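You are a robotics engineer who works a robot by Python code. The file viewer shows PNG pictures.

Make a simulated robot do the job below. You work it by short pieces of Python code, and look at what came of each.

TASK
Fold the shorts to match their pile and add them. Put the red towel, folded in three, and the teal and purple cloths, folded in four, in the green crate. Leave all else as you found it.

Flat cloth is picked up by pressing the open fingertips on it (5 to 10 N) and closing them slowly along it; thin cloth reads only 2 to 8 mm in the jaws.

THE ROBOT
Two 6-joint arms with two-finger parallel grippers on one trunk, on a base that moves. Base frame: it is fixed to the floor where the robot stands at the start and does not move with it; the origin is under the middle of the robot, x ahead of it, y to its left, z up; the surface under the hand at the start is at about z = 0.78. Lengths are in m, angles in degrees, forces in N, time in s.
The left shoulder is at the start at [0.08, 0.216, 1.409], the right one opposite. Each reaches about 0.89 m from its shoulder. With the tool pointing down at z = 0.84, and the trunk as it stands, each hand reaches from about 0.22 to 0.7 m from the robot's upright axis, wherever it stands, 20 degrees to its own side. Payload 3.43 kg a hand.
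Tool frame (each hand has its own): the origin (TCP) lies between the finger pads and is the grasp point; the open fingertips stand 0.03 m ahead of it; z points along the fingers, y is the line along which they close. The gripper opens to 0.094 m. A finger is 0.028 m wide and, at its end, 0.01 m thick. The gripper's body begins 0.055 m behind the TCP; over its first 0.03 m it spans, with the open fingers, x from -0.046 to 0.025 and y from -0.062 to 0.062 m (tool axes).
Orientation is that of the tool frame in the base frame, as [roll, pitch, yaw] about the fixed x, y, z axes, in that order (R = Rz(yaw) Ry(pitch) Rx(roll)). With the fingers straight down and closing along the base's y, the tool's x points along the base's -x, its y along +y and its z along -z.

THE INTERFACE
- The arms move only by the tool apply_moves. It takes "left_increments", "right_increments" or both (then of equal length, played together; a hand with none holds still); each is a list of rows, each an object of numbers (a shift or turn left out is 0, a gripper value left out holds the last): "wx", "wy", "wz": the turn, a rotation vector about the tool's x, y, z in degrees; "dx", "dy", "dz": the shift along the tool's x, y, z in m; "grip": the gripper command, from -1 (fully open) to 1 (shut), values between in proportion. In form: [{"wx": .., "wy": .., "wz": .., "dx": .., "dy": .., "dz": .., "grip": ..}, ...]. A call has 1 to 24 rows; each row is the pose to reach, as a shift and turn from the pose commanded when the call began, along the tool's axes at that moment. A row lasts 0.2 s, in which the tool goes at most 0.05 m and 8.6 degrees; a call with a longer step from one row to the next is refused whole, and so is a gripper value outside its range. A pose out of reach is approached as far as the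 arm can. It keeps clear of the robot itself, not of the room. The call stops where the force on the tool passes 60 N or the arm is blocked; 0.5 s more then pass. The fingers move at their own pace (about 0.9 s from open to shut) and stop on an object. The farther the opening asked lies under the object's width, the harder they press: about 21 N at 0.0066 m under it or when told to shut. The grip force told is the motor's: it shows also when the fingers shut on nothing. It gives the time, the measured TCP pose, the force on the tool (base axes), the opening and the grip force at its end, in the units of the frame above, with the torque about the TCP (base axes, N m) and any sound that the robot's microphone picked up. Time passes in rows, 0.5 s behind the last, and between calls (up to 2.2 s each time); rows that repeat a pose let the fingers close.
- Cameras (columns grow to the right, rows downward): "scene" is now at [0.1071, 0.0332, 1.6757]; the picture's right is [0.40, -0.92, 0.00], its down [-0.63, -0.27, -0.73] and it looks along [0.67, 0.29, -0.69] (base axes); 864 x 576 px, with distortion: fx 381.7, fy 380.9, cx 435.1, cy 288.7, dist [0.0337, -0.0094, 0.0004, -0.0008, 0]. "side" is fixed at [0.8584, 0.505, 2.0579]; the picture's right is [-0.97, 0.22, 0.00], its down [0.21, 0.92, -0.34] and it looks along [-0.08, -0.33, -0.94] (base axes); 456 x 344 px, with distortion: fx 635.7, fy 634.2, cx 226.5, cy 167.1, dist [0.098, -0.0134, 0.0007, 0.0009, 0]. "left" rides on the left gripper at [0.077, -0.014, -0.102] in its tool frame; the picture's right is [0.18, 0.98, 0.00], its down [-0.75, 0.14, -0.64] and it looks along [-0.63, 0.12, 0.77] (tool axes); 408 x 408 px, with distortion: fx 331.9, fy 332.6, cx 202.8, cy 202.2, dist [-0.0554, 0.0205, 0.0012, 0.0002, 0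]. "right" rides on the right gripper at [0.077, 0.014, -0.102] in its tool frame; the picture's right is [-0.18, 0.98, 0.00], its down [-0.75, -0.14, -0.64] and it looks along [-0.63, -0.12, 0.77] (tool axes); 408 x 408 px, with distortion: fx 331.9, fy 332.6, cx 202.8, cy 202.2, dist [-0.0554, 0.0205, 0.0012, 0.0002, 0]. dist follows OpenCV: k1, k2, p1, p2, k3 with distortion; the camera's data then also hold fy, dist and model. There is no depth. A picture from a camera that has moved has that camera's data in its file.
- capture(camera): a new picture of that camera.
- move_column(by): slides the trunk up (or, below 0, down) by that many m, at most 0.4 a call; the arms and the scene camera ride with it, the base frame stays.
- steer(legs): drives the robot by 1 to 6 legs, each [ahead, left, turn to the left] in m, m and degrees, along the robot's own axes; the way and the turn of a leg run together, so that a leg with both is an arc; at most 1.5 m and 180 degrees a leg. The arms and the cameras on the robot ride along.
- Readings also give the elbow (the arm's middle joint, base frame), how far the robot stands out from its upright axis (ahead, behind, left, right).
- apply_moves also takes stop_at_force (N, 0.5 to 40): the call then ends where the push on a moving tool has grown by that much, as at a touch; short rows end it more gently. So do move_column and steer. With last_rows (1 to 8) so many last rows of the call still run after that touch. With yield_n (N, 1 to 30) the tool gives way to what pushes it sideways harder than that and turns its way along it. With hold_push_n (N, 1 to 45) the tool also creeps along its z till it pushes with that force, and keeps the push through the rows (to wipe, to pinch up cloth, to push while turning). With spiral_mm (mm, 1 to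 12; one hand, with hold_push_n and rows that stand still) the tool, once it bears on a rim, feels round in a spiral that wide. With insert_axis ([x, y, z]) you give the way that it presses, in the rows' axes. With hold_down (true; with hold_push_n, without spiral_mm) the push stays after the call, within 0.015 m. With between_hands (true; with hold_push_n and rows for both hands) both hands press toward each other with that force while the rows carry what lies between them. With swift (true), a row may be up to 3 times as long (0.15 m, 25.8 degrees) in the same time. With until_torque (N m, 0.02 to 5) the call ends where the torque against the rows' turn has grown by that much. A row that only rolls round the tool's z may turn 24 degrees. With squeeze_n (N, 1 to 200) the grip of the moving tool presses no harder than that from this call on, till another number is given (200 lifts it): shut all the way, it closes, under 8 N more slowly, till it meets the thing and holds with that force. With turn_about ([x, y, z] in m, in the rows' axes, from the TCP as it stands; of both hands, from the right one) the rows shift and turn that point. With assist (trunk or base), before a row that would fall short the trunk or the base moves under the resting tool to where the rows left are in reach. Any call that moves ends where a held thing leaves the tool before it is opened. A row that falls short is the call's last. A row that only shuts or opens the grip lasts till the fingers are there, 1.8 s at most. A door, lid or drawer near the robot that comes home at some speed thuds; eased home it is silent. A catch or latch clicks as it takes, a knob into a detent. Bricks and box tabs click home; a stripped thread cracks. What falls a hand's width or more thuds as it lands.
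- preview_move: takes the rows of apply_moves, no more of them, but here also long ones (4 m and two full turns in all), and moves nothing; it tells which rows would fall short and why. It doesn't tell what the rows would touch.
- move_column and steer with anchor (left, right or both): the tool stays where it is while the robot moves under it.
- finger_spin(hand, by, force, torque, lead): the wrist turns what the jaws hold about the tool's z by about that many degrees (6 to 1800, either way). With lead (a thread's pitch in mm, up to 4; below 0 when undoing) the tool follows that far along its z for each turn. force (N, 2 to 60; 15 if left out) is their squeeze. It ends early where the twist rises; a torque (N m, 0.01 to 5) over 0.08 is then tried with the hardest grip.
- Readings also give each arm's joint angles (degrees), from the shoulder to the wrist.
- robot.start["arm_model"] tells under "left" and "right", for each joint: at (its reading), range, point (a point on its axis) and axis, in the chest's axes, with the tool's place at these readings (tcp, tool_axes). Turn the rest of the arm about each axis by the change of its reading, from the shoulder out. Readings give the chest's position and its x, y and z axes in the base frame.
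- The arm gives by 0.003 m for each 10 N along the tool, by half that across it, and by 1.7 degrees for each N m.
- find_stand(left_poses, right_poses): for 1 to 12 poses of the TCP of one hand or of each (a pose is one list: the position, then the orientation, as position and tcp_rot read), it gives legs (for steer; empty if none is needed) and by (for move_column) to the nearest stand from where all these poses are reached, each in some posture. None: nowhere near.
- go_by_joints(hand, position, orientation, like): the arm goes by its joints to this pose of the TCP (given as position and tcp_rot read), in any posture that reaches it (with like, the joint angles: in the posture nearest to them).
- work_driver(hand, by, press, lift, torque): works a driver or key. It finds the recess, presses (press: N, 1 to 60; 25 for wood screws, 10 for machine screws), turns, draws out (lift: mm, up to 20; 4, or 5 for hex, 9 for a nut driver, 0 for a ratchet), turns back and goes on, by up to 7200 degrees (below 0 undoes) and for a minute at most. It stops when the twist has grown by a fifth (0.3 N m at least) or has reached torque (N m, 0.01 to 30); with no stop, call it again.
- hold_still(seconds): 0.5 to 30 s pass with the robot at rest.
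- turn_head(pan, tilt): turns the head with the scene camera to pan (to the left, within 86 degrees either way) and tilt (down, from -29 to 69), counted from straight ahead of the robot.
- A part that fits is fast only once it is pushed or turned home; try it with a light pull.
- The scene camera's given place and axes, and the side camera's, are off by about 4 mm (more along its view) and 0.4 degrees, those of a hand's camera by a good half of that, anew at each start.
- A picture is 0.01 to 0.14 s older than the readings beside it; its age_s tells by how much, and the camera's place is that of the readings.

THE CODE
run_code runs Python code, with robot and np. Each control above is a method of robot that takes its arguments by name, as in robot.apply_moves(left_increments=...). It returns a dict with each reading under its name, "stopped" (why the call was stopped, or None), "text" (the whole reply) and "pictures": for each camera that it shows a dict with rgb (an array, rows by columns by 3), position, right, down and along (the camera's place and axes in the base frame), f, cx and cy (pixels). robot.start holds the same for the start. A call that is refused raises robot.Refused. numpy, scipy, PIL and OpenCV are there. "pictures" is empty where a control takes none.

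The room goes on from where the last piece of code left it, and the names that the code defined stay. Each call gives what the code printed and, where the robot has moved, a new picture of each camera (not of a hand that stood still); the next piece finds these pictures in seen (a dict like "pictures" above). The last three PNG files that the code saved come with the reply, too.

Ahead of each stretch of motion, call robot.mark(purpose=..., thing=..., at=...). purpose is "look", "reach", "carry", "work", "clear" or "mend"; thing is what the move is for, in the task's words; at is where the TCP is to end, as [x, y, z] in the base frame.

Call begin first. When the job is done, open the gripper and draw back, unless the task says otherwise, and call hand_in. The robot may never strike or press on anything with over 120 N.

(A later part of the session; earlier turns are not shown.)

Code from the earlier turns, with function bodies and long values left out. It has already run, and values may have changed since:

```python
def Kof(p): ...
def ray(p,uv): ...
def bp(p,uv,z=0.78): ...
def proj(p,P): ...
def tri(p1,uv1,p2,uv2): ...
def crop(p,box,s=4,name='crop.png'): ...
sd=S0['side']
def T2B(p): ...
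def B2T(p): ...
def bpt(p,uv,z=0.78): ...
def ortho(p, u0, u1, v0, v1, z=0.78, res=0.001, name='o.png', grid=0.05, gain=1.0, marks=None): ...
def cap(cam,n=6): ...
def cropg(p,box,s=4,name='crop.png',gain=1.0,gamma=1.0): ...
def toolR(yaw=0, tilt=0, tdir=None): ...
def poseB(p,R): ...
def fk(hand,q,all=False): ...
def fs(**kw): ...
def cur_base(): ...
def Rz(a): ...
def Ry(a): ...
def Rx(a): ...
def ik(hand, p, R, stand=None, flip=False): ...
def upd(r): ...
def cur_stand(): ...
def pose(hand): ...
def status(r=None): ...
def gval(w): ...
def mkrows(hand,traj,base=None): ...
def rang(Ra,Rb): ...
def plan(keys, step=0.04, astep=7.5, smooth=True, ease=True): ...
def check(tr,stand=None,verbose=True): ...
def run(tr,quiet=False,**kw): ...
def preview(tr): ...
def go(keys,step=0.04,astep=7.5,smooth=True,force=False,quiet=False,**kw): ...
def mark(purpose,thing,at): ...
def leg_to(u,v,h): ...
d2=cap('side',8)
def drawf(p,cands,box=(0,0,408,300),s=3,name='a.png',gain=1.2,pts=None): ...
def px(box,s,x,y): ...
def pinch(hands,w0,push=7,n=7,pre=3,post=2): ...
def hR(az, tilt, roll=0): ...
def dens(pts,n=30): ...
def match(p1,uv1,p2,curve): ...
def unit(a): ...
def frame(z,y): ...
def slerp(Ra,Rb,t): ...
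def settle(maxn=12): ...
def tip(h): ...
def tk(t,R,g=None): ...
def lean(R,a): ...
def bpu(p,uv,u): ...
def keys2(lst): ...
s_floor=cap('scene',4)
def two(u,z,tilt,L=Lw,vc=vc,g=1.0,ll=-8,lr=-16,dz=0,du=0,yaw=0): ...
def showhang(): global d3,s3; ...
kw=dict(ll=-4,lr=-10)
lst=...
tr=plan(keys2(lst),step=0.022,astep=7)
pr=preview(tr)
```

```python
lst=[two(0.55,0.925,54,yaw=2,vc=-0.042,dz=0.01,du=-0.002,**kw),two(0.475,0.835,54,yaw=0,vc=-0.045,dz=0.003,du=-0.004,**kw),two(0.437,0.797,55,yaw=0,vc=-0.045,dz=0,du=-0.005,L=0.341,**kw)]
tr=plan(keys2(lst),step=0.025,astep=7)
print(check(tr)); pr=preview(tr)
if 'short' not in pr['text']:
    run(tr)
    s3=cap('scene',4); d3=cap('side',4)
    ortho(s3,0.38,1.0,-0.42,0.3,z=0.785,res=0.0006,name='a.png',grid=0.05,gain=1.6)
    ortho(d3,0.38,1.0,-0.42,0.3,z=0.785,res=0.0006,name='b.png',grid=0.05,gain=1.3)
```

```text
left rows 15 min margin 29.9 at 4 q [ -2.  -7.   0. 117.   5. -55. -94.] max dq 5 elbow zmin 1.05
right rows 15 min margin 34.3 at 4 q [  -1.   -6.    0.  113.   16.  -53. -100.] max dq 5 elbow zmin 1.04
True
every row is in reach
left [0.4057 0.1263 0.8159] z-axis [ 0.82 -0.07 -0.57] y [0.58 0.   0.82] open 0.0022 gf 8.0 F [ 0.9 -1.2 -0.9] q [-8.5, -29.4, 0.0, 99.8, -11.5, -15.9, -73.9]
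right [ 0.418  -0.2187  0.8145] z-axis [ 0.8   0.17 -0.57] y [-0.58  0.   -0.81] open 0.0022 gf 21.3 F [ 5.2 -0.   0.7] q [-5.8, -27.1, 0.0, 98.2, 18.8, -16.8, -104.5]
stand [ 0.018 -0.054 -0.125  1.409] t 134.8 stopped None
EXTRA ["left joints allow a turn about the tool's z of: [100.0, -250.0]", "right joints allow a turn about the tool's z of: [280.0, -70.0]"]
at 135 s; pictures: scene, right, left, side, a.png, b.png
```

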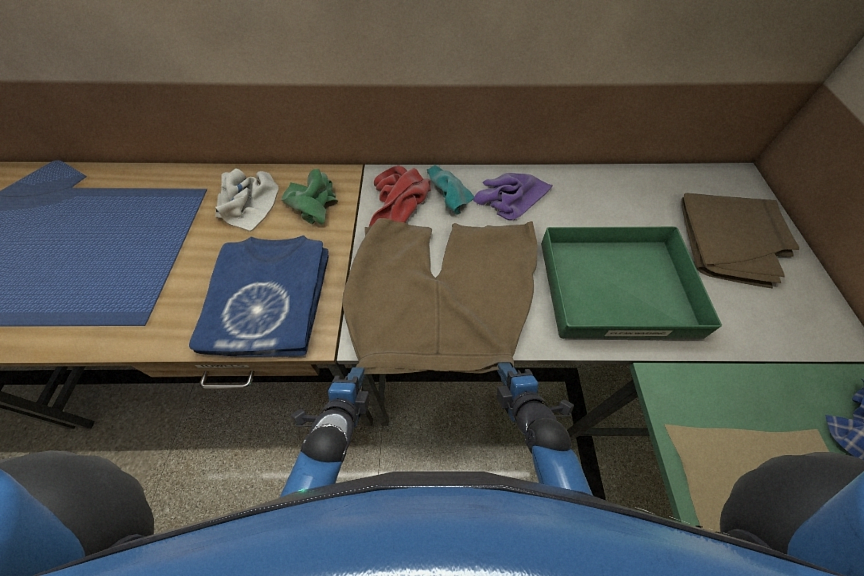

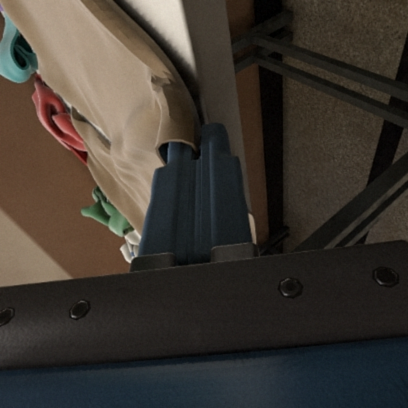

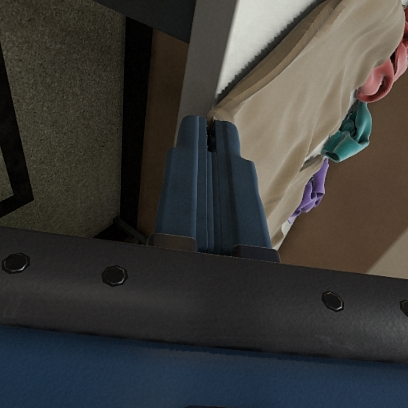

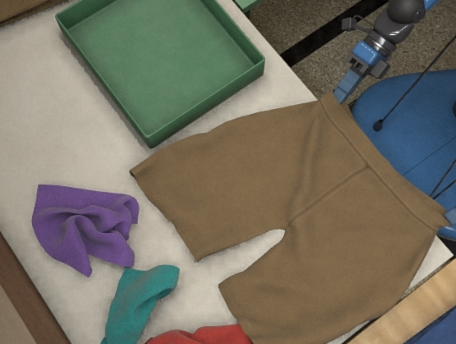

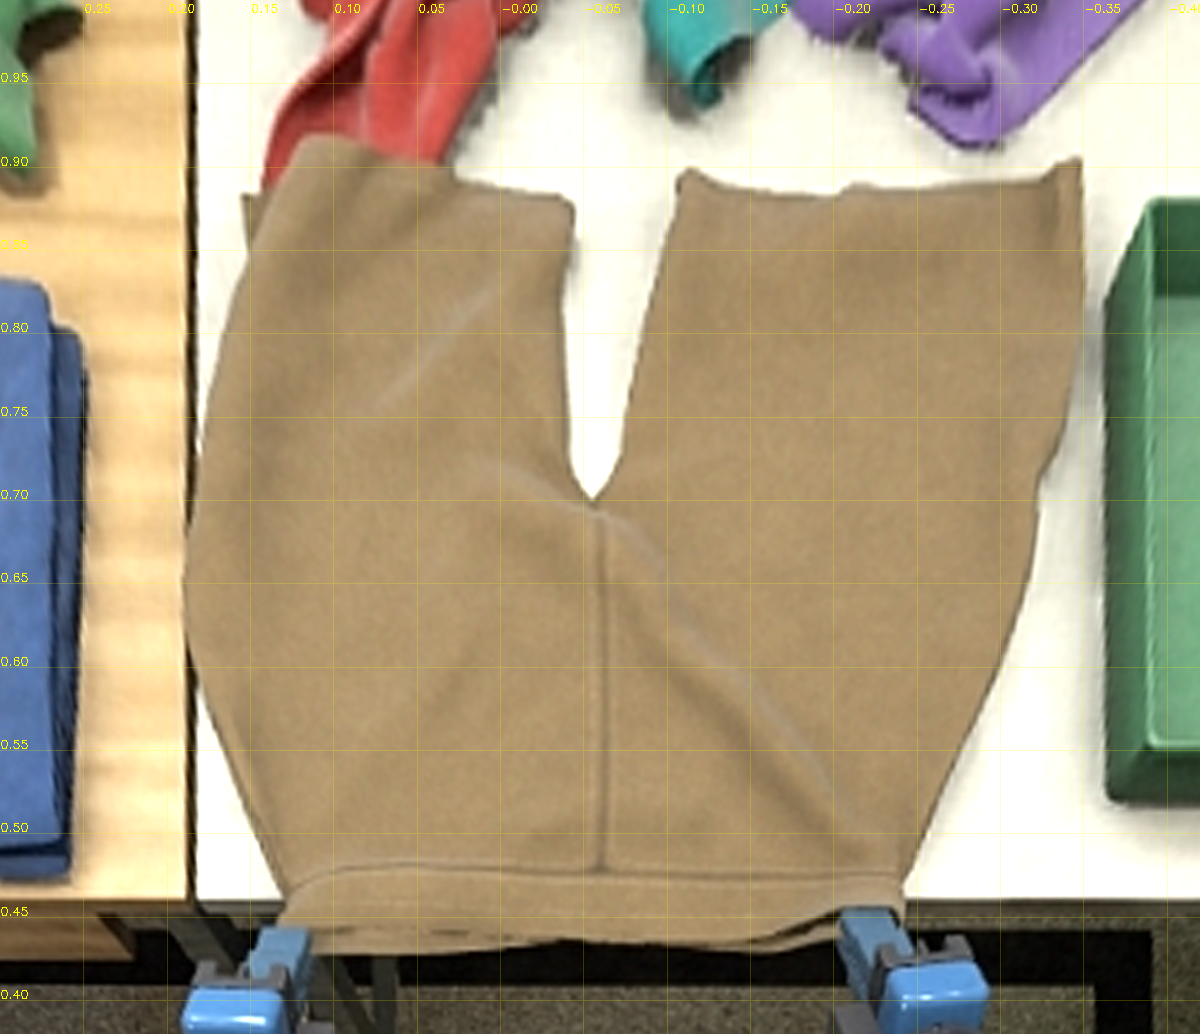

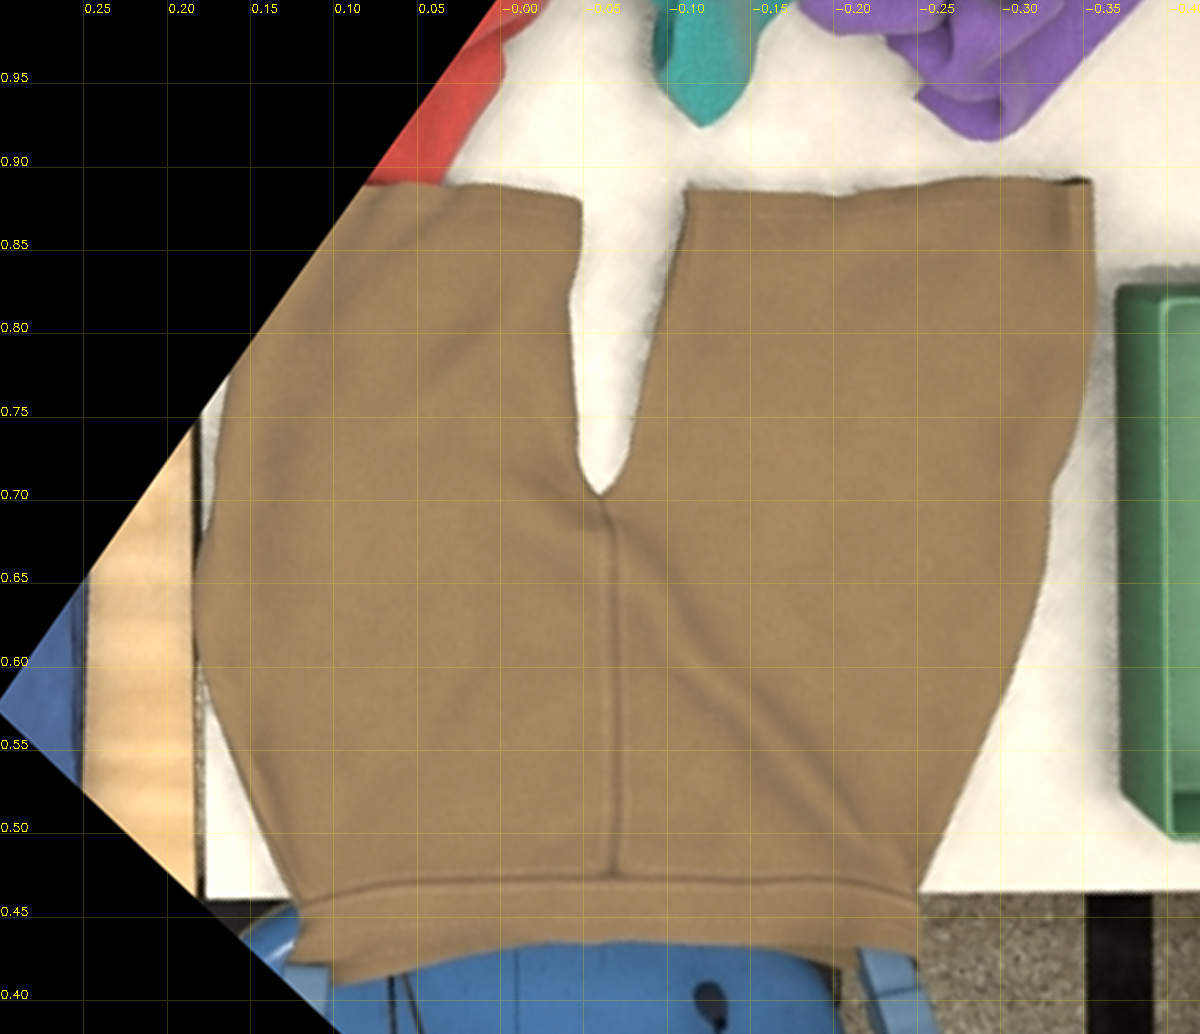

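```python
sF=s3
cropg(s_floor,(300,350,720,520),3,'a.png',gain=2.2)
cropg(s3,(320,190,450,290),9,'b.png',gain=1.8)
for q in [(385,424),(375,424),(558,441),(648,432),(90,427)]: print(q,bpt(s_floor,q,0.0).round(3),bpt(s_floor,q,0.2).round(3))
def segd(a,b,c,d):
    t=np.linspace(0,1,8)[:,None]; P=a+(b-a)*t; Q=c+(d-c)*t
    return np.linalg.norm(P[:,None]-Q[None],axis=2).min()
def armpts(h,p,R,st):
    q,m,el=ik(h,p,R,st); sg=1 if h=='left' else -1
    S=np.array([st[0],st[1],st[3]])+Rz(st[2])@np.array([0.08,sg*0.216,0]); return [S,el,p-0.205*R[:,2],p],m,q
def clear2(A,B): return min(segd(A[i],A[i+1],B[j],B[j+1]) for i in range(3) for j in range(3))
def bodyclear(A,st):
    t=np.linspace(0,1,6)[:,None]; P=np.concatenate([A[1]+(A[2]-A[1])*t,A[2]+(A[3]-A[2])*t]); return np.hypot(P[:,0]-st[0],P[:,1]-st[1]).min()
near=[([0.505,0.135,0.783],0),([0.505,-0.06,0.93],30),([0.505,-0.25,0.795],15)]
far=[([0.868,0.15,0.783],0),([0.875,-0.06,0.98],35),([0.878,-0.335,0.795],20)]
def best_pose(h,t,maxlean,st):
    sg=1 if h=='left' else -1; S=np.array([st[0],st[1]])+Rz(st[2])[:2,:2]@np.array([0.08,sg*0.216]); az=np.degrees(np.arctan2(t[1]-S[1],t[0]-S[0]))
    for l in range(0,maxlean+1,5):
        R=toolR(0,l,az); p=np.array(t)-0.03*R[:,2]; A,m,q=armpts(h,p,R,st)
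        if m>2: return A,l
    return None,None
res=[]
for hn,hf,hs in [('right','left',range(-70,1,10)),('left','right',range(0,71,10))]:
  for hd in hs:
    for u in [0.14,0.18,0.22,0.26]:
      for v in np.arange(-0.26,0.15,0.05):
        for cz in [1.28,1.32,1.36,1.41]:
          st=(u,v,hd,cz); ok=True; cl=9; bc=9; ls=[]
          for (a,la),(b,lb) in zip(near,far):
            B,l2=best_pose(hf,b,lb,st)
            if B is None: ok=False; break
            A,l1=best_pose(hn,a,la,st)
            if A is None: ok=False; break
            cl=min(cl,clear2(A,B)); bc=min(bc,bodyclear(A,st)); ls+=[l1,l2]
          if ok: res.append((round(min(cl-0.13,bc-0.19),3),hn,np.round(st,2).tolist(),round(cl,3),round(bc,3),ls))
for x in sorted(res,reverse=True)[:15]: print(x)
```

```text
(385, 424) [0.489 0.154 0.   ] [0.444 0.129 0.2  ]
(375, 424) [0.489 0.195 0.   ] [0.444 0.165 0.2  ]
(558, 441) [ 0.422 -0.555  0.   ] [ 0.385 -0.495  0.2  ]
(648, 432) [ 0.459 -0.929  0.   ] [ 0.418 -0.823  0.2  ]
(90, 427) [0.49  1.355 0.   ] [0.445 1.185 0.2  ]
(np.float64(-0.028), 'right', [0.18, -0.21, 0.0, 1.28], np.float64(0.102), np.float64(0.186), [0, 0, 30, 15, 5, 20])
(np.float64(-0.038), 'right', [0.26, -0.16, -10.0, 1.41], np.float64(0.092), np.float64(0.152), [0, 0, 5, 5, 0, 20])
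(np.float64(-0.042), 'right', [0.22, -0.21, 0.0, 1.32], np.float64(0.088), np.float64(0.176), [0, 0, 20, 15, 0, 15])
(np.float64(-0.042), 'right', [0.18, -0.16, -10.0, 1.32], np.float64(0.088), np.float64(0.177), [0, 0, 20, 15, 0, 20])
(np.float64(-0.043), 'right', [0.22, -0.16, -10.0, 1.36], np.float64(0.087), np.float64(0.157), [0, 0, 15, 10, 0, 20])
(np.float64(-0.046), 'left', [0.22, 0.04, 20.0, 1.36], np.float64(0.089), np.float64(0.144), [0, 0, 15, 15, 0, 0])
(np.float64(-0.047), 'left', [0.18, 0.04, 20.0, 1.32], np.float64(0.083), np.float64(0.162), [0, 0, 20, 20, 0, 0])
(np.float64(-0.048), 'right', [0.26, -0.21, 0.0, 1.36], np.float64(0.082), np.float64(0.162), [0, 0, 15, 15, 0, 10])
(np.float64(-0.05), 'right', [0.26, -0.16, 0.0, 1.36], np.float64(0.08), np.float64(0.148), [0, 0, 15, 10, 0, 20])
(np.float64(-0.052), 'left', [0.26, 0.09, 0.0, 1.32], np.float64(0.078), np.float64(0.158), [0, 0, 20, 20, 0, 0])
(np.float64(-0.056), 'left', [0.22, 0.04, 20.0, 1.32], np.float64(0.076), np.float64(0.134), [0, 0, 20, 25, 0, 0])
(np.float64(-0.057), 'left', [0.22, 0.09, 10.0, 1.36], np.float64(0.073), np.float64(0.158), [0, 0, 15, 15, 5, 0])
(np.float64(-0.058), 'right', [0.26, -0.16, -10.0, 1.36], np.float64(0.072), np.float64(0.132), [0, 0, 15, 15, 0, 10])
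(np.float64(-0.058), 'right', [0.14, -0.01, -50.0, 1.36], np.float64(0.072), np.float64(0.132), [0, 0, 10, 15, 0, 20])
(np.float64(-0.06), 'right', [0.22, 0.14, -50.0, 1.28], np.float64(0.074), np.float64(0.13), [0, 0, 30, 30, 0, 20])
at 135 s; pictures: a.png, b.png
```

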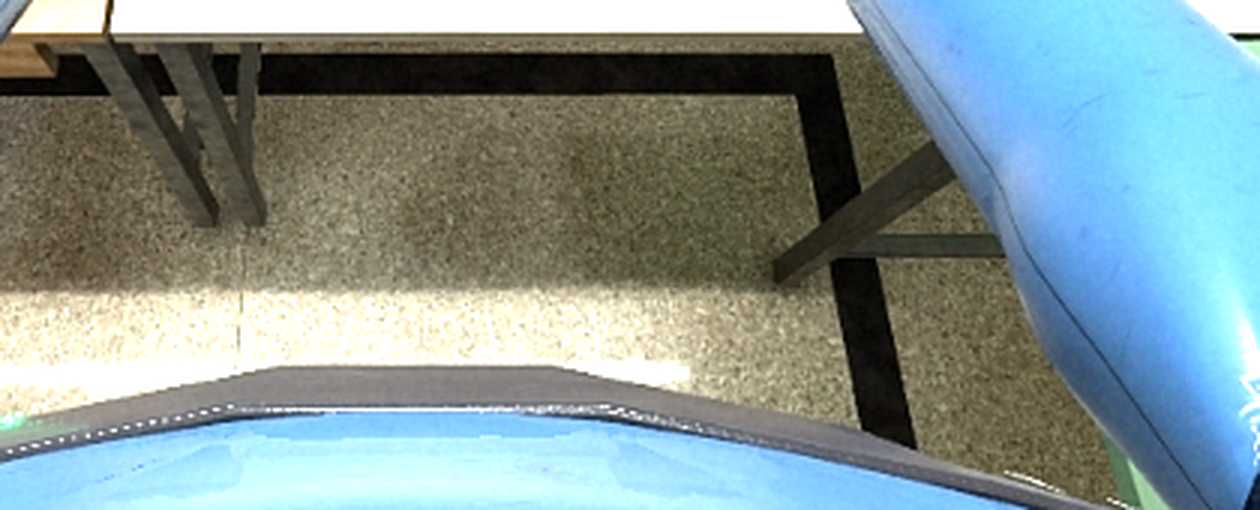

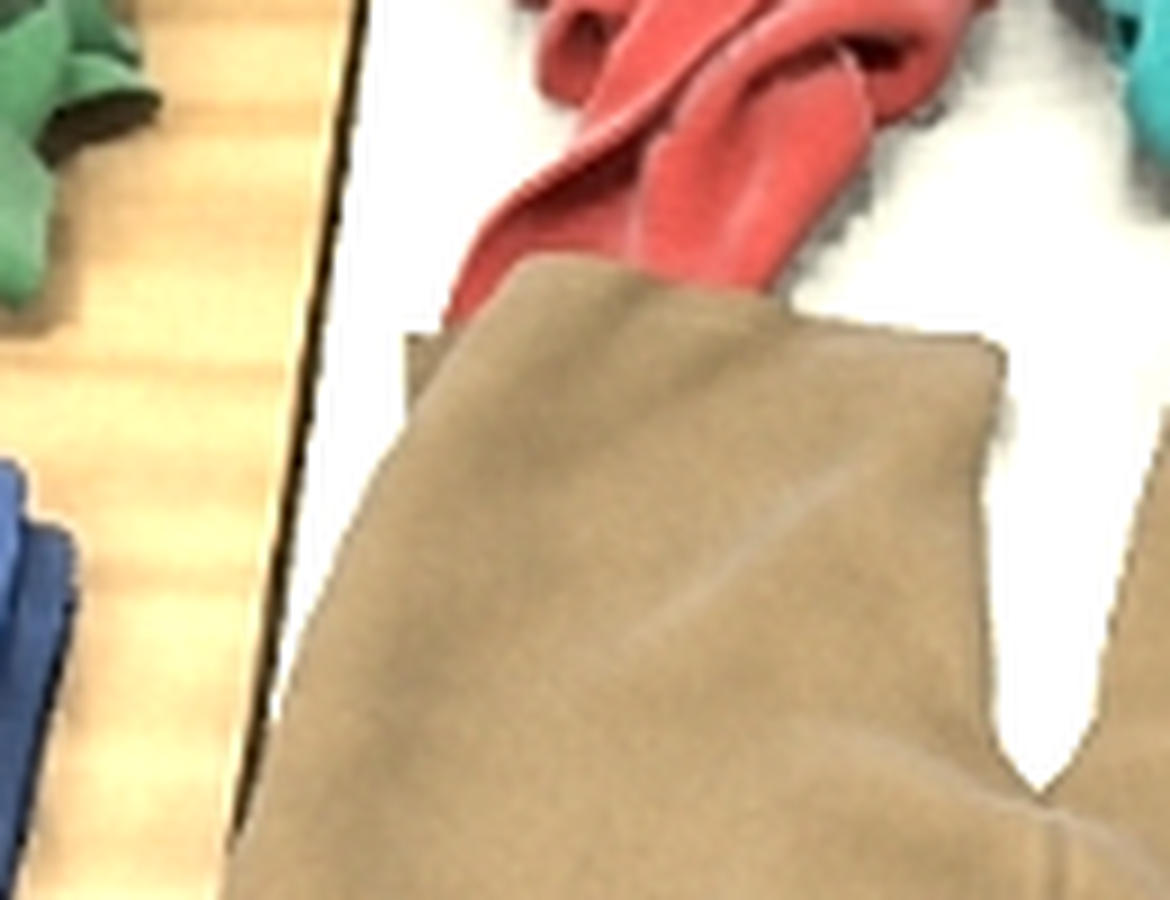

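```python
for q in [(456,76),(420,74),(395,82),(378,100),(374,125),(385,165),(400,190),(365,122)]:
    print(q,[bp(sd,q,z)[:2].round(3).tolist() for z in [0.05,0.15,0.25]])
cropg(sd,(340,50,456,230),6,'a.png',gain=1.5)
cropg(d2,(310,50,456,260),5,'b.png',gain=1.5)
# use the e-stop button / rod foot as marks to get the deck height: stand s2 was (0.122,-0.09,0.2)
for z in [0.1,0.15,0.2,0.25,0.3]:
    a=bp(sd,(403,111),z); 
    b=Rz(0.125).T@(bpt(d3,(378,127),z)-[0.018,-0.054,0]); print(z,a.round(3),b.round(3))
```

```text
(456, 76) [[-0.157, -0.35], [-0.107, -0.308], [-0.056, -0.265]]
(420, 74) [[-0.04, -0.386], [0.004, -0.342], [0.049, -0.297]]
(395, 82) [[0.053, -0.376], [0.093, -0.332], [0.133, -0.288]]
(378, 100) [[0.131, -0.323], [0.167, -0.282], [0.203, -0.24]]
(374, 125) [[0.172, -0.236], [0.206, -0.199], [0.24, -0.162]]
(385, 165) [[0.18, -0.088], [0.214, -0.058], [0.248, -0.029]]
(400, 190) [[0.159, 0.007], [0.194, 0.032], [0.229, 0.056]]
(365, 122) [[0.198, -0.253], [0.231, -0.215], [0.264, -0.178]]
0.1 [ 0.08  -0.244  0.1  ] [ 0.065 -0.206  0.1  ]
0.15 [ 0.1   -0.225  0.15 ] [ 0.088 -0.197  0.15 ]
0.2 [ 0.12  -0.206  0.2  ] [ 0.112 -0.187  0.2  ]
0.25 [ 0.14  -0.187  0.25 ] [ 0.135 -0.177  0.25 ]
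0.3 [ 0.16  -0.168  0.3  ] [ 0.158 -0.167  0.3  ]
at 135 s; pictures: a.png, b.png
```

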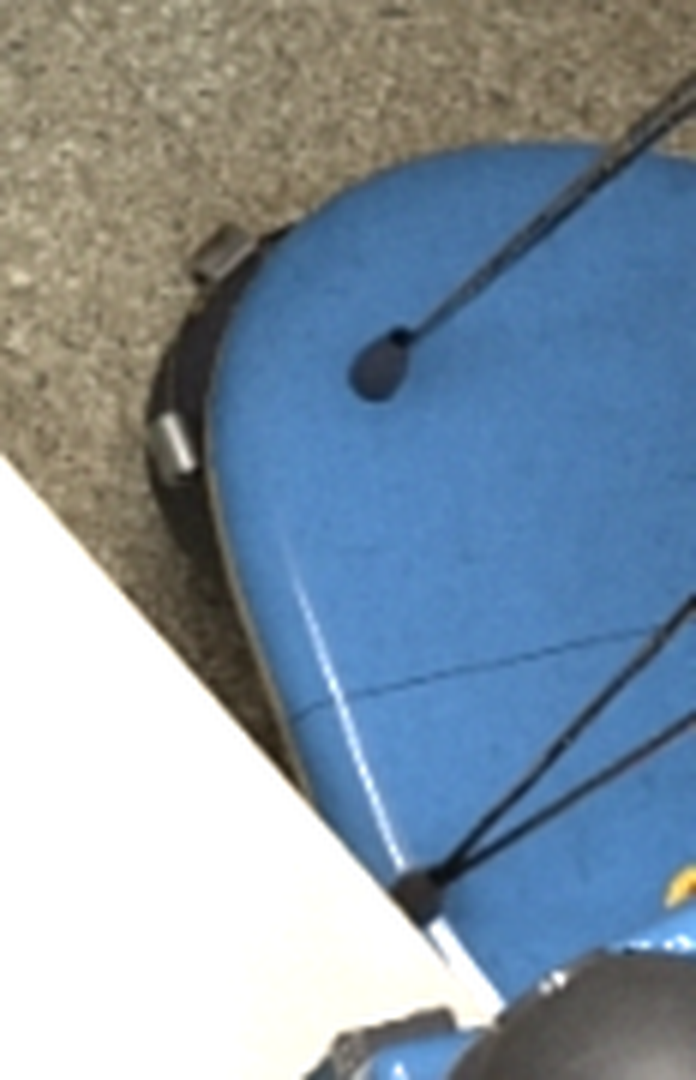

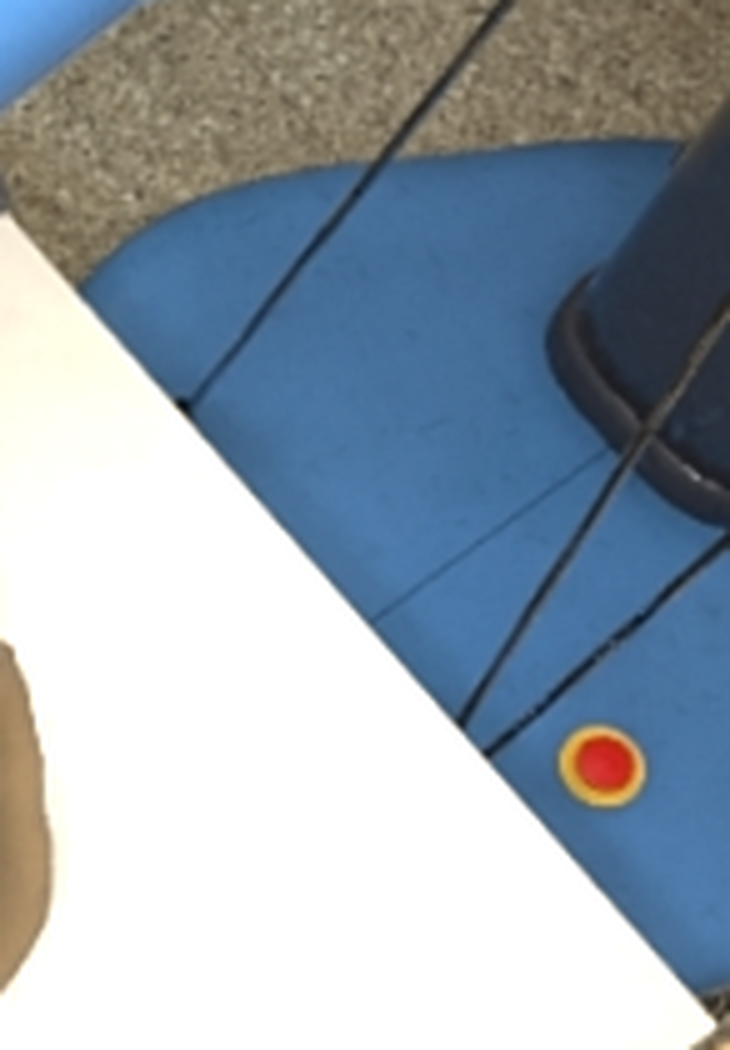

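```python
def virt(p,R,st):
    c=cur_stand(); M=Rz(c[2]-st[2]); return M@(np.array(p)-[st[0],st[1],st[3]])+[c[0],c[1],c[3]], M@R
def vpreview(poses,st):
    # poses {hand:[(p,R),...]}
    r=robot.preview_move(**{h+'_increments':mkrows(h,[(*virt(k[0],k[1],st),None) for k in poses[h]]) for h in poses}); return r['text']
def search(a,b,la,lb,hds,us,vs,czs,hn='right',hf='left'):
    res=[]
    for hd in hds:
      for u in us:
        for v in vs:
          for cz in czs:
            st=(u,v,hd,cz); B,l2=best_pose(hf,b,lb,st)
            if B is None: continue
            A,l1=best_pose(hn,a,la,st)
            if A is None: continue
            cl=clear2(A,B); bc=bodyclear(A,st); d=np.linalg.norm(B[2]-B[0])
            res.append((round(min(cl-0.13,bc-0.19,0.683-d),3),np.round(st,2).tolist(),round(cl,3),round(bc,3),round(d,3),l1,l2))
    return sorted(res,reverse=True)
for x in search(near[0][0],far[0][0],0,0,range(-70,-9,10),[0.1,0.14],np.arange(-0.1,0.55,0.05),[1.28,1.32,1.36])[:8]: print(x)
print()
for x in search(near[2][0],far[2][0],0,0,range(-70,-9,10),[0.1,0.14,0.18],np.arange(-0.25,0.2,0.05),[1.28,1.32,1.36])[:8]: print(x)
```

```text
(np.float64(0.039), [0.14, 0.45, -70.0, 1.28], np.float64(0.2), np.float64(0.229), np.float64(0.637), 0, 0)
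(np.float64(0.032), [0.1, 0.4, -70.0, 1.28], np.float64(0.167), np.float64(0.222), np.float64(0.648), 0, 0)
(np.float64(0.029), [0.14, 0.45, -70.0, 1.32], np.float64(0.207), np.float64(0.23), np.float64(0.654), 0, 0)
(np.float64(0.027), [0.14, 0.4, -60.0, 1.28], np.float64(0.195), np.float64(0.217), np.float64(0.635), 0, 0)
(np.float64(0.026), [0.14, 0.4, -60.0, 1.32], np.float64(0.201), np.float64(0.216), np.float64(0.652), 0, 0)
(np.float64(0.024), [0.14, 0.45, -60.0, 1.28], np.float64(0.219), np.float64(0.239), np.float64(0.659), 0, 0)
(np.float64(0.022), [0.14, 0.4, -50.0, 1.28], np.float64(0.213), np.float64(0.229), np.float64(0.661), 0, 0)
(np.float64(0.021), [0.14, 0.5, -70.0, 1.28], np.float64(0.224), np.float64(0.255), np.float64(0.662), 0, 0)

(np.float64(0.02), [0.18, 0.05, -70.0, 1.28], np.float64(0.174), np.float64(0.21), np.float64(0.655), 0, 0)
(np.float64(0.013), [0.18, -0.0, -60.0, 1.28], np.float64(0.168), np.float64(0.203), np.float64(0.651), 0, 0)
(np.float64(0.012), [0.18, 0.05, -70.0, 1.32], np.float64(0.19), np.float64(0.208), np.float64(0.671), 0, 0)
(np.float64(0.012), [0.18, -0.0, -60.0, 1.32], np.float64(0.182), np.float64(0.202), np.float64(0.667), 0, 0)
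(np.float64(0.01), [0.18, -0.05, -50.0, 1.32], np.float64(0.176), np.float64(0.2), np.float64(0.669), 0, 0)
(np.float64(0.01), [0.18, -0.05, -50.0, 1.28], np.float64(0.161), np.float64(0.2), np.float64(0.652), 0, 0)
(np.float64(0.009), [0.18, -0.1, -40.0, 1.32], np.float64(0.172), np.float64(0.202), np.float64(0.674), 0, 0)
(np.float64(0.008), [0.14, -0.0, -70.0, 1.28], np.float64(0.143), np.float64(0.198), np.float64(0.657), 0, 0)
at 135 s; pictures: none, as the robot has not moved
```

```python
stA=(0.13,0.29,-45,1.31); stB=(0.15,-0.03,-45,1.31)
def show(h,k,st):
    q,m,el=ik(h,k[0],k[1],st); return '%s q%s m%.0f'%(h,q.round(0),m)
seqA={'left':[tk([0.865,0.14,0.87],toolR(0,6,-10)),tk(far[0][0],toolR(0)),tk([0.87,0.12,0.95],toolR(0,22,-20))],
      'right':[tk([0.505,0.135,0.84],toolR(0)),tk(near[0][0],toolR(0)),tk([0.49,0.10,0.875],toolR(0,12,10))]}
seqB={'left':[tk([0.89,-0.20,0.95],toolR(0,22,-20)),tk(far[2][0],toolR(0,12,-20))],
      'right':[tk([0.51,-0.22,0.875],toolR(0,12,10)),tk(near[2][0],toolR(0))]}
for seq,st in [(seqA,stA),(seqB,stB)]:
    for a,b in zip(seq['left'],seq['right']):
        A=armpts('left',a[0],a[1],st)[0]; B=armpts('right',b[0],b[1],st)[0]
        print(show('left',a,st),show('right',b,st),'clear',clear2(A,B).round(3),bodyclear(B,st).round(3))
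    pre={'left':[(stA and np.array([st[0],st[1],0])+Rz(st[2])@np.array([0.45,0.3,st[3]-0.45]),Rz(st[2])@toolR(0,25))],'right':[(np.array([st[0],st[1],0])+Rz(st[2])@np.array([0.45,-0.15,st[3]-0.45]),Rz(st[2])@toolR(0,25))]}
    print(vpreview({h:pre[h]+seq[h] for h in seq},st))
```

```text
left q[  19.   36.    0.   72.   -2. -102.   25.] m13 right q[ -52.   21.    0.   91.   -0. -113.    7.] m2 clear 0.155 0.202
left q[ 21.  40.   0.  50.   0. -90.  24.] m25 right q[ -52.   20.    0.   84.   -0. -103.    7.] m12 clear 0.166 0.2
left q[  17.   32.    0.   92.   -3. -102.   27.] m13 right q[ -46.   13.    0.  109.    2. -110.    2.] m5 clear 0.202 0.207
every row is in reach
left q[  17.   32.    0.   92.   -3. -102.   27.] m13 right q[ -46.   13.    0.  109.    2. -110.    2.] m5 clear 0.202 0.207
left q[  6.  49.   0.  33.  -4. -71.  40.] m31 right q[ -44.   16.    0.   91.   -0. -107.   -1.] m8 clear 0.168 0.216
every row is in reach
at 135 s; pictures: scene, side
```

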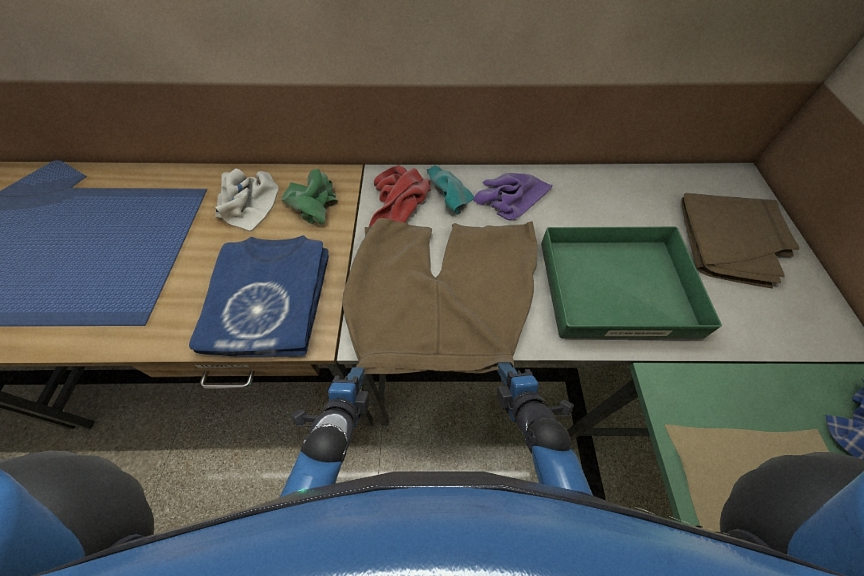

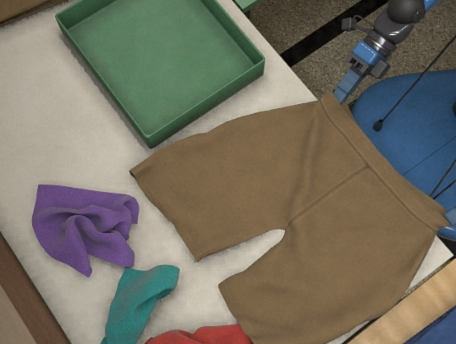

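```python
preL=tk([0.86,0.145,0.875],toolR(0,6,-10),gval(0.05)); preR=tk([0.50,0.135,0.86],toolR(0,8,5),gval(0.06))
vL=virt(preL[0],preL[1],stA); vR=virt(preR[0],preR[1],stA)
pL,RL=pose('left'); pR,RR=pose('right')
mark("clear","the shorts' waist",vR[0])
go_=gval(0.02)
tr0={'left':[(pL,RL,go_)]*2,'right':[(pR,RR,go_)]*2}
tr=plan({'left':[(pL-RL[:,2]*0.04+[0,0.004,0],RL,go_),([0.42,0.20,0.93],slerp(RL,vL[1],0.45),preL[2]),(vL[0],vL[1],None)],
         'right':[(pR-RR[:,2]*0.045+[0,0.003,0],RR,go_),([0.39,-0.13,0.92],slerp(RR,vR[1],0.45),preR[2]),(vR[0],vR[1],None)]},step=0.04,astep=8)
tr={h:tr0[h]+tr[h] for h in tr}
print(check(tr)); pr=preview(tr)
if 'short' not in pr['text']:
    run(tr)
    s3=cap('scene',4); d3=cap('side',4)
    ortho(d3,0.38,1.0,-0.42,0.3,z=0.785,res=0.0006,name='b.png',grid=0.05,gain=1.3)
```

```text
left rows 21 min margin 9.5 at 18 q [  17.   24.    0.   92.   -5. -105.   16.] max dq 16 elbow zmin 1.05
right rows 21 min margin 4.5 at 20 q [ -52.   17.    0.  102.   -0. -110.    7.] max dq 16 elbow zmin 1.05
True
every row is in reach
left [0.6365 0.3571 1.0017] z-axis [ 0.09  0.07 -0.99] y [-0.71  0.71 -0.01] open 0.05 gf 0.0 F [ 0.1 -1.3 -0.1] q [19.4, 35.3, 0.0, 74.3, -2.0, -103.7, 25.1]
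right [0.3874 0.094  0.9878] z-axis [ 0.09  0.11 -0.99] y [-0.71  0.71  0.01] open 0.0601 gf 0.1 F [ 2.  -1.6 -1.7] q [-51.8, 16.6, 0.0, 101.8, -0.4, -110.4, 6.7]
stand [ 0.019 -0.054 -0.12   1.409] t 140.6 stopped None
EXTRA ["left joints allow a turn about the tool's z of: [190.0, -140.0]", "right joints allow a turn about the tool's z of: [160.0, -170.0]"]
at 141 s; pictures: scene, right, left, side, b.png
```

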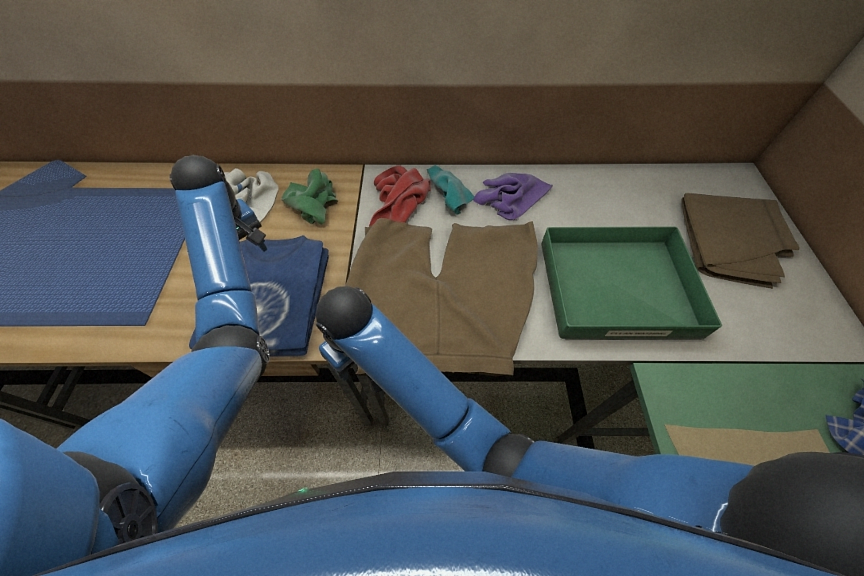

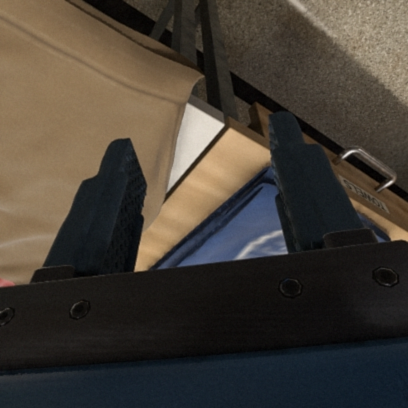

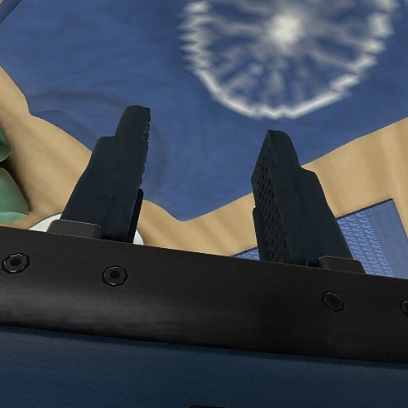

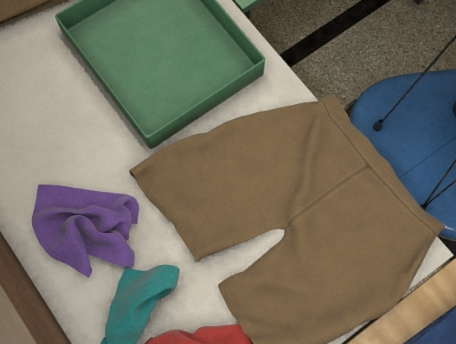

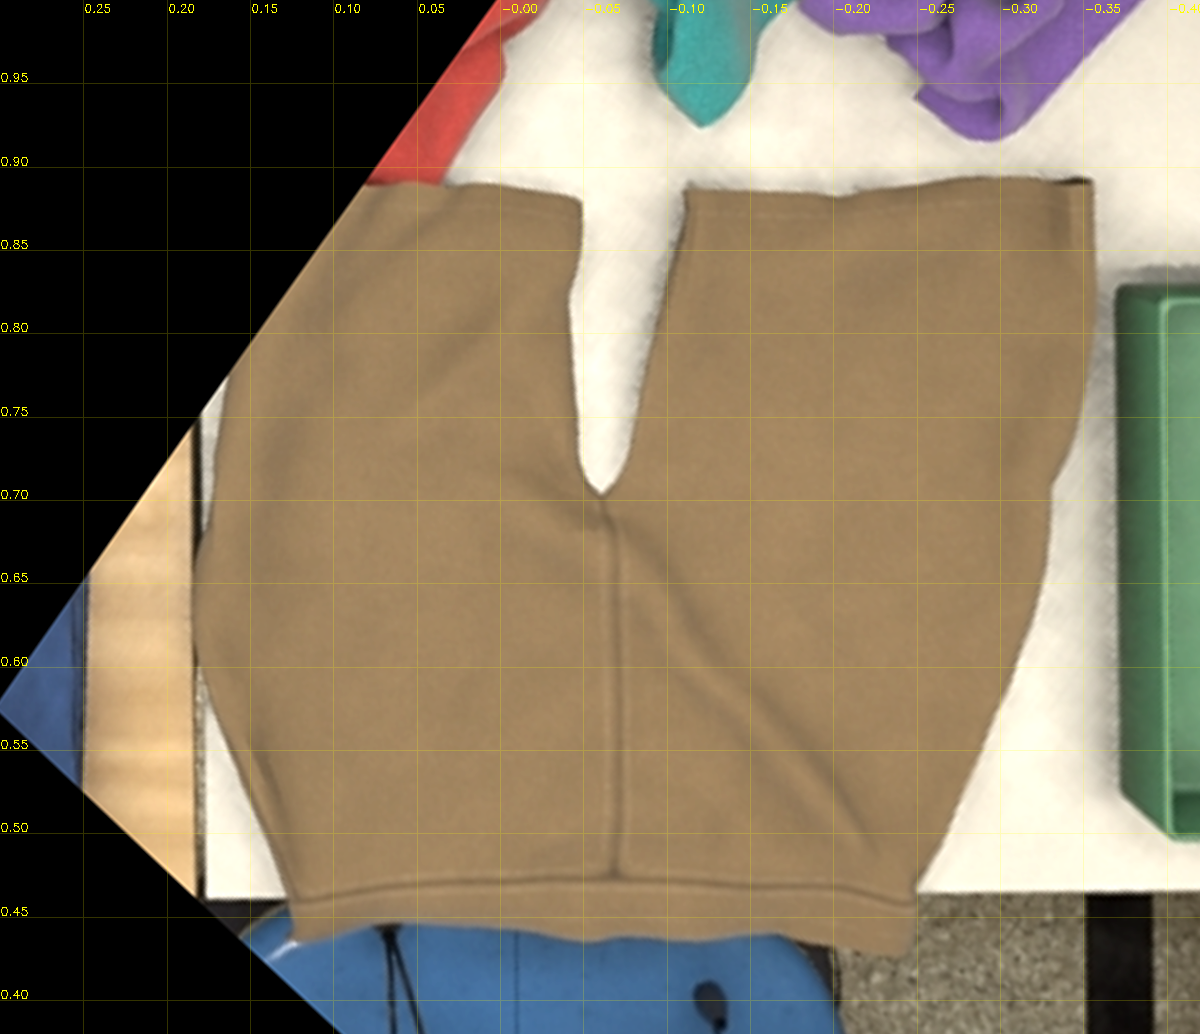

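```python
s_flat=s3; d_flat=d3
mark("reach","left side seam of the shorts",preR[0])
r=upd(robot.steer(legs=[leg_to(*stA[:3])])); 
r=upd(robot.move_column(by=float(stA[3]-cur_stand()[3]))); status()
r=upd(robot.turn_head(pan=15,tilt=58))
hl=cap('left',4); hr=cap('right',4); s3=cap('scene',3)
cropg(hl,(0,0,408,260),3,'a.png',gain=1.4); cropg(hr,(0,0,408,260),3,'b.png',gain=1.3)
```

```text
left [0.857  0.1383 0.9035] z-axis [ 0.1  -0.02 -0.99] y [ 0.01  1.   -0.02] open 0.05 gf 0.0 F [-2.3  1.2  1. ] q [19.6, 35.4, 0.0, 74.1, -1.6, -103.8, 25.1]
right [0.4946 0.1296 0.8897] z-axis [ 0.14  0.01 -0.99] y [0.01 1.   0.01] open 0.0601 gf 0.1 F [-0.8 -2.9 -0.5] q [-51.7, 16.7, 0.0, 101.9, -0.4, -110.4, 6.6]
stand [  0.13    0.288 -45.346   1.31 ] t 145.7 stopped None
at 147 s; pictures: scene, right, left, side, a.png, b.png
```

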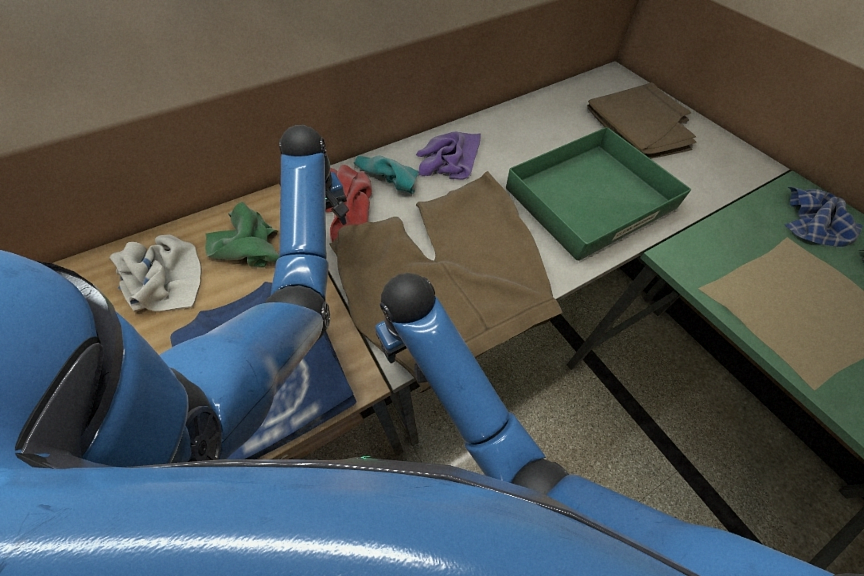

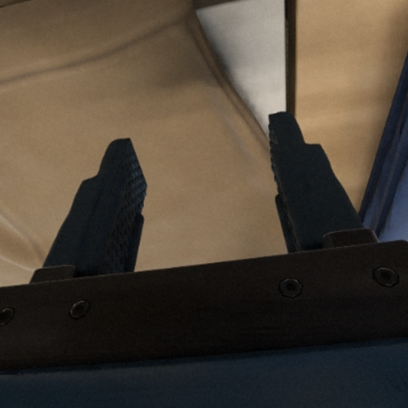

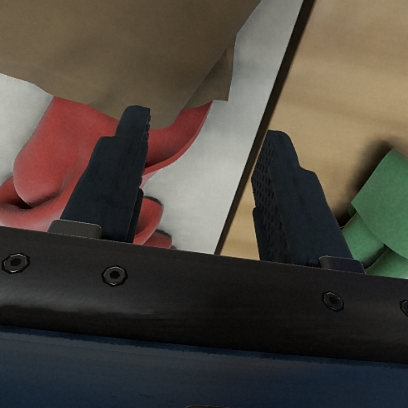

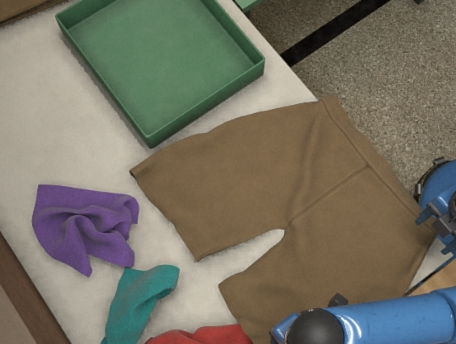

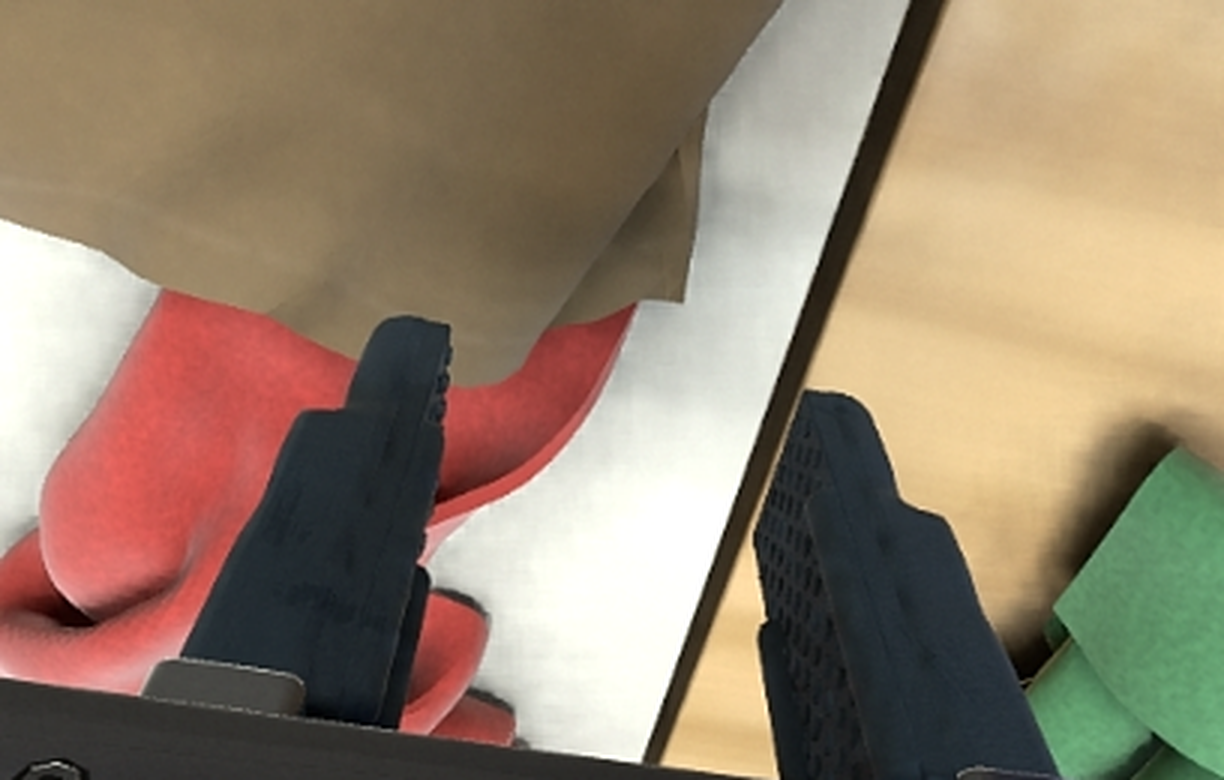

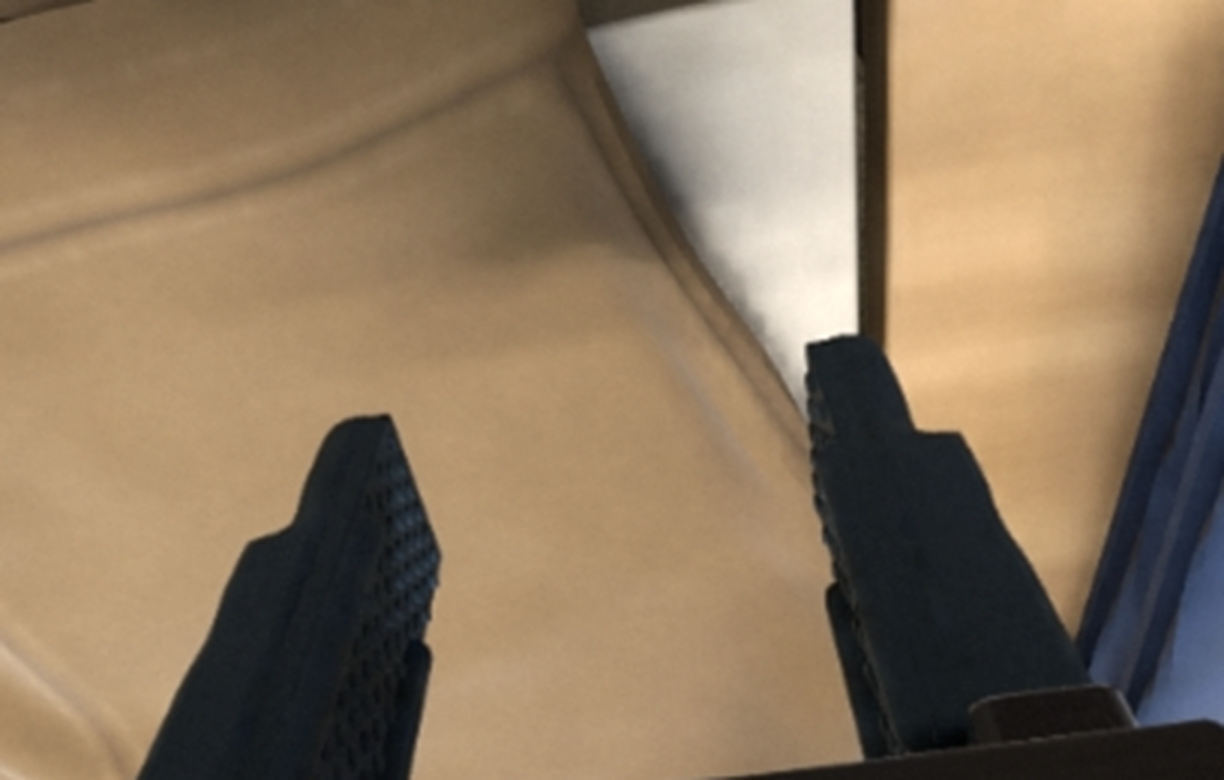

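```python
ortho(hl,0.78,0.96,0.04,0.23,z=0.788,res=0.0002,name='a.png',grid=0.02,gain=1.4)
ortho(hr,0.44,0.62,0.04,0.23,z=0.788,res=0.0002,name='b.png',grid=0.02,gain=1.3)
cropg(s3,(315,195,375,265),14,'c.png',gain=2.0)
print(B2T(tri(hl,px((0,0),3,685,301),s_flat,px((320,190),9,405,335))[0]), B2T(tri(hl,px((0,0),3,505,380),s_flat,px((320,190),9,530,258))[0]))
```

```text
[0.87780892 0.1547452  0.791082  ] [0.90663273 0.11619053 0.79425314]
at 147 s; pictures: a.png, b.png, c.png
```

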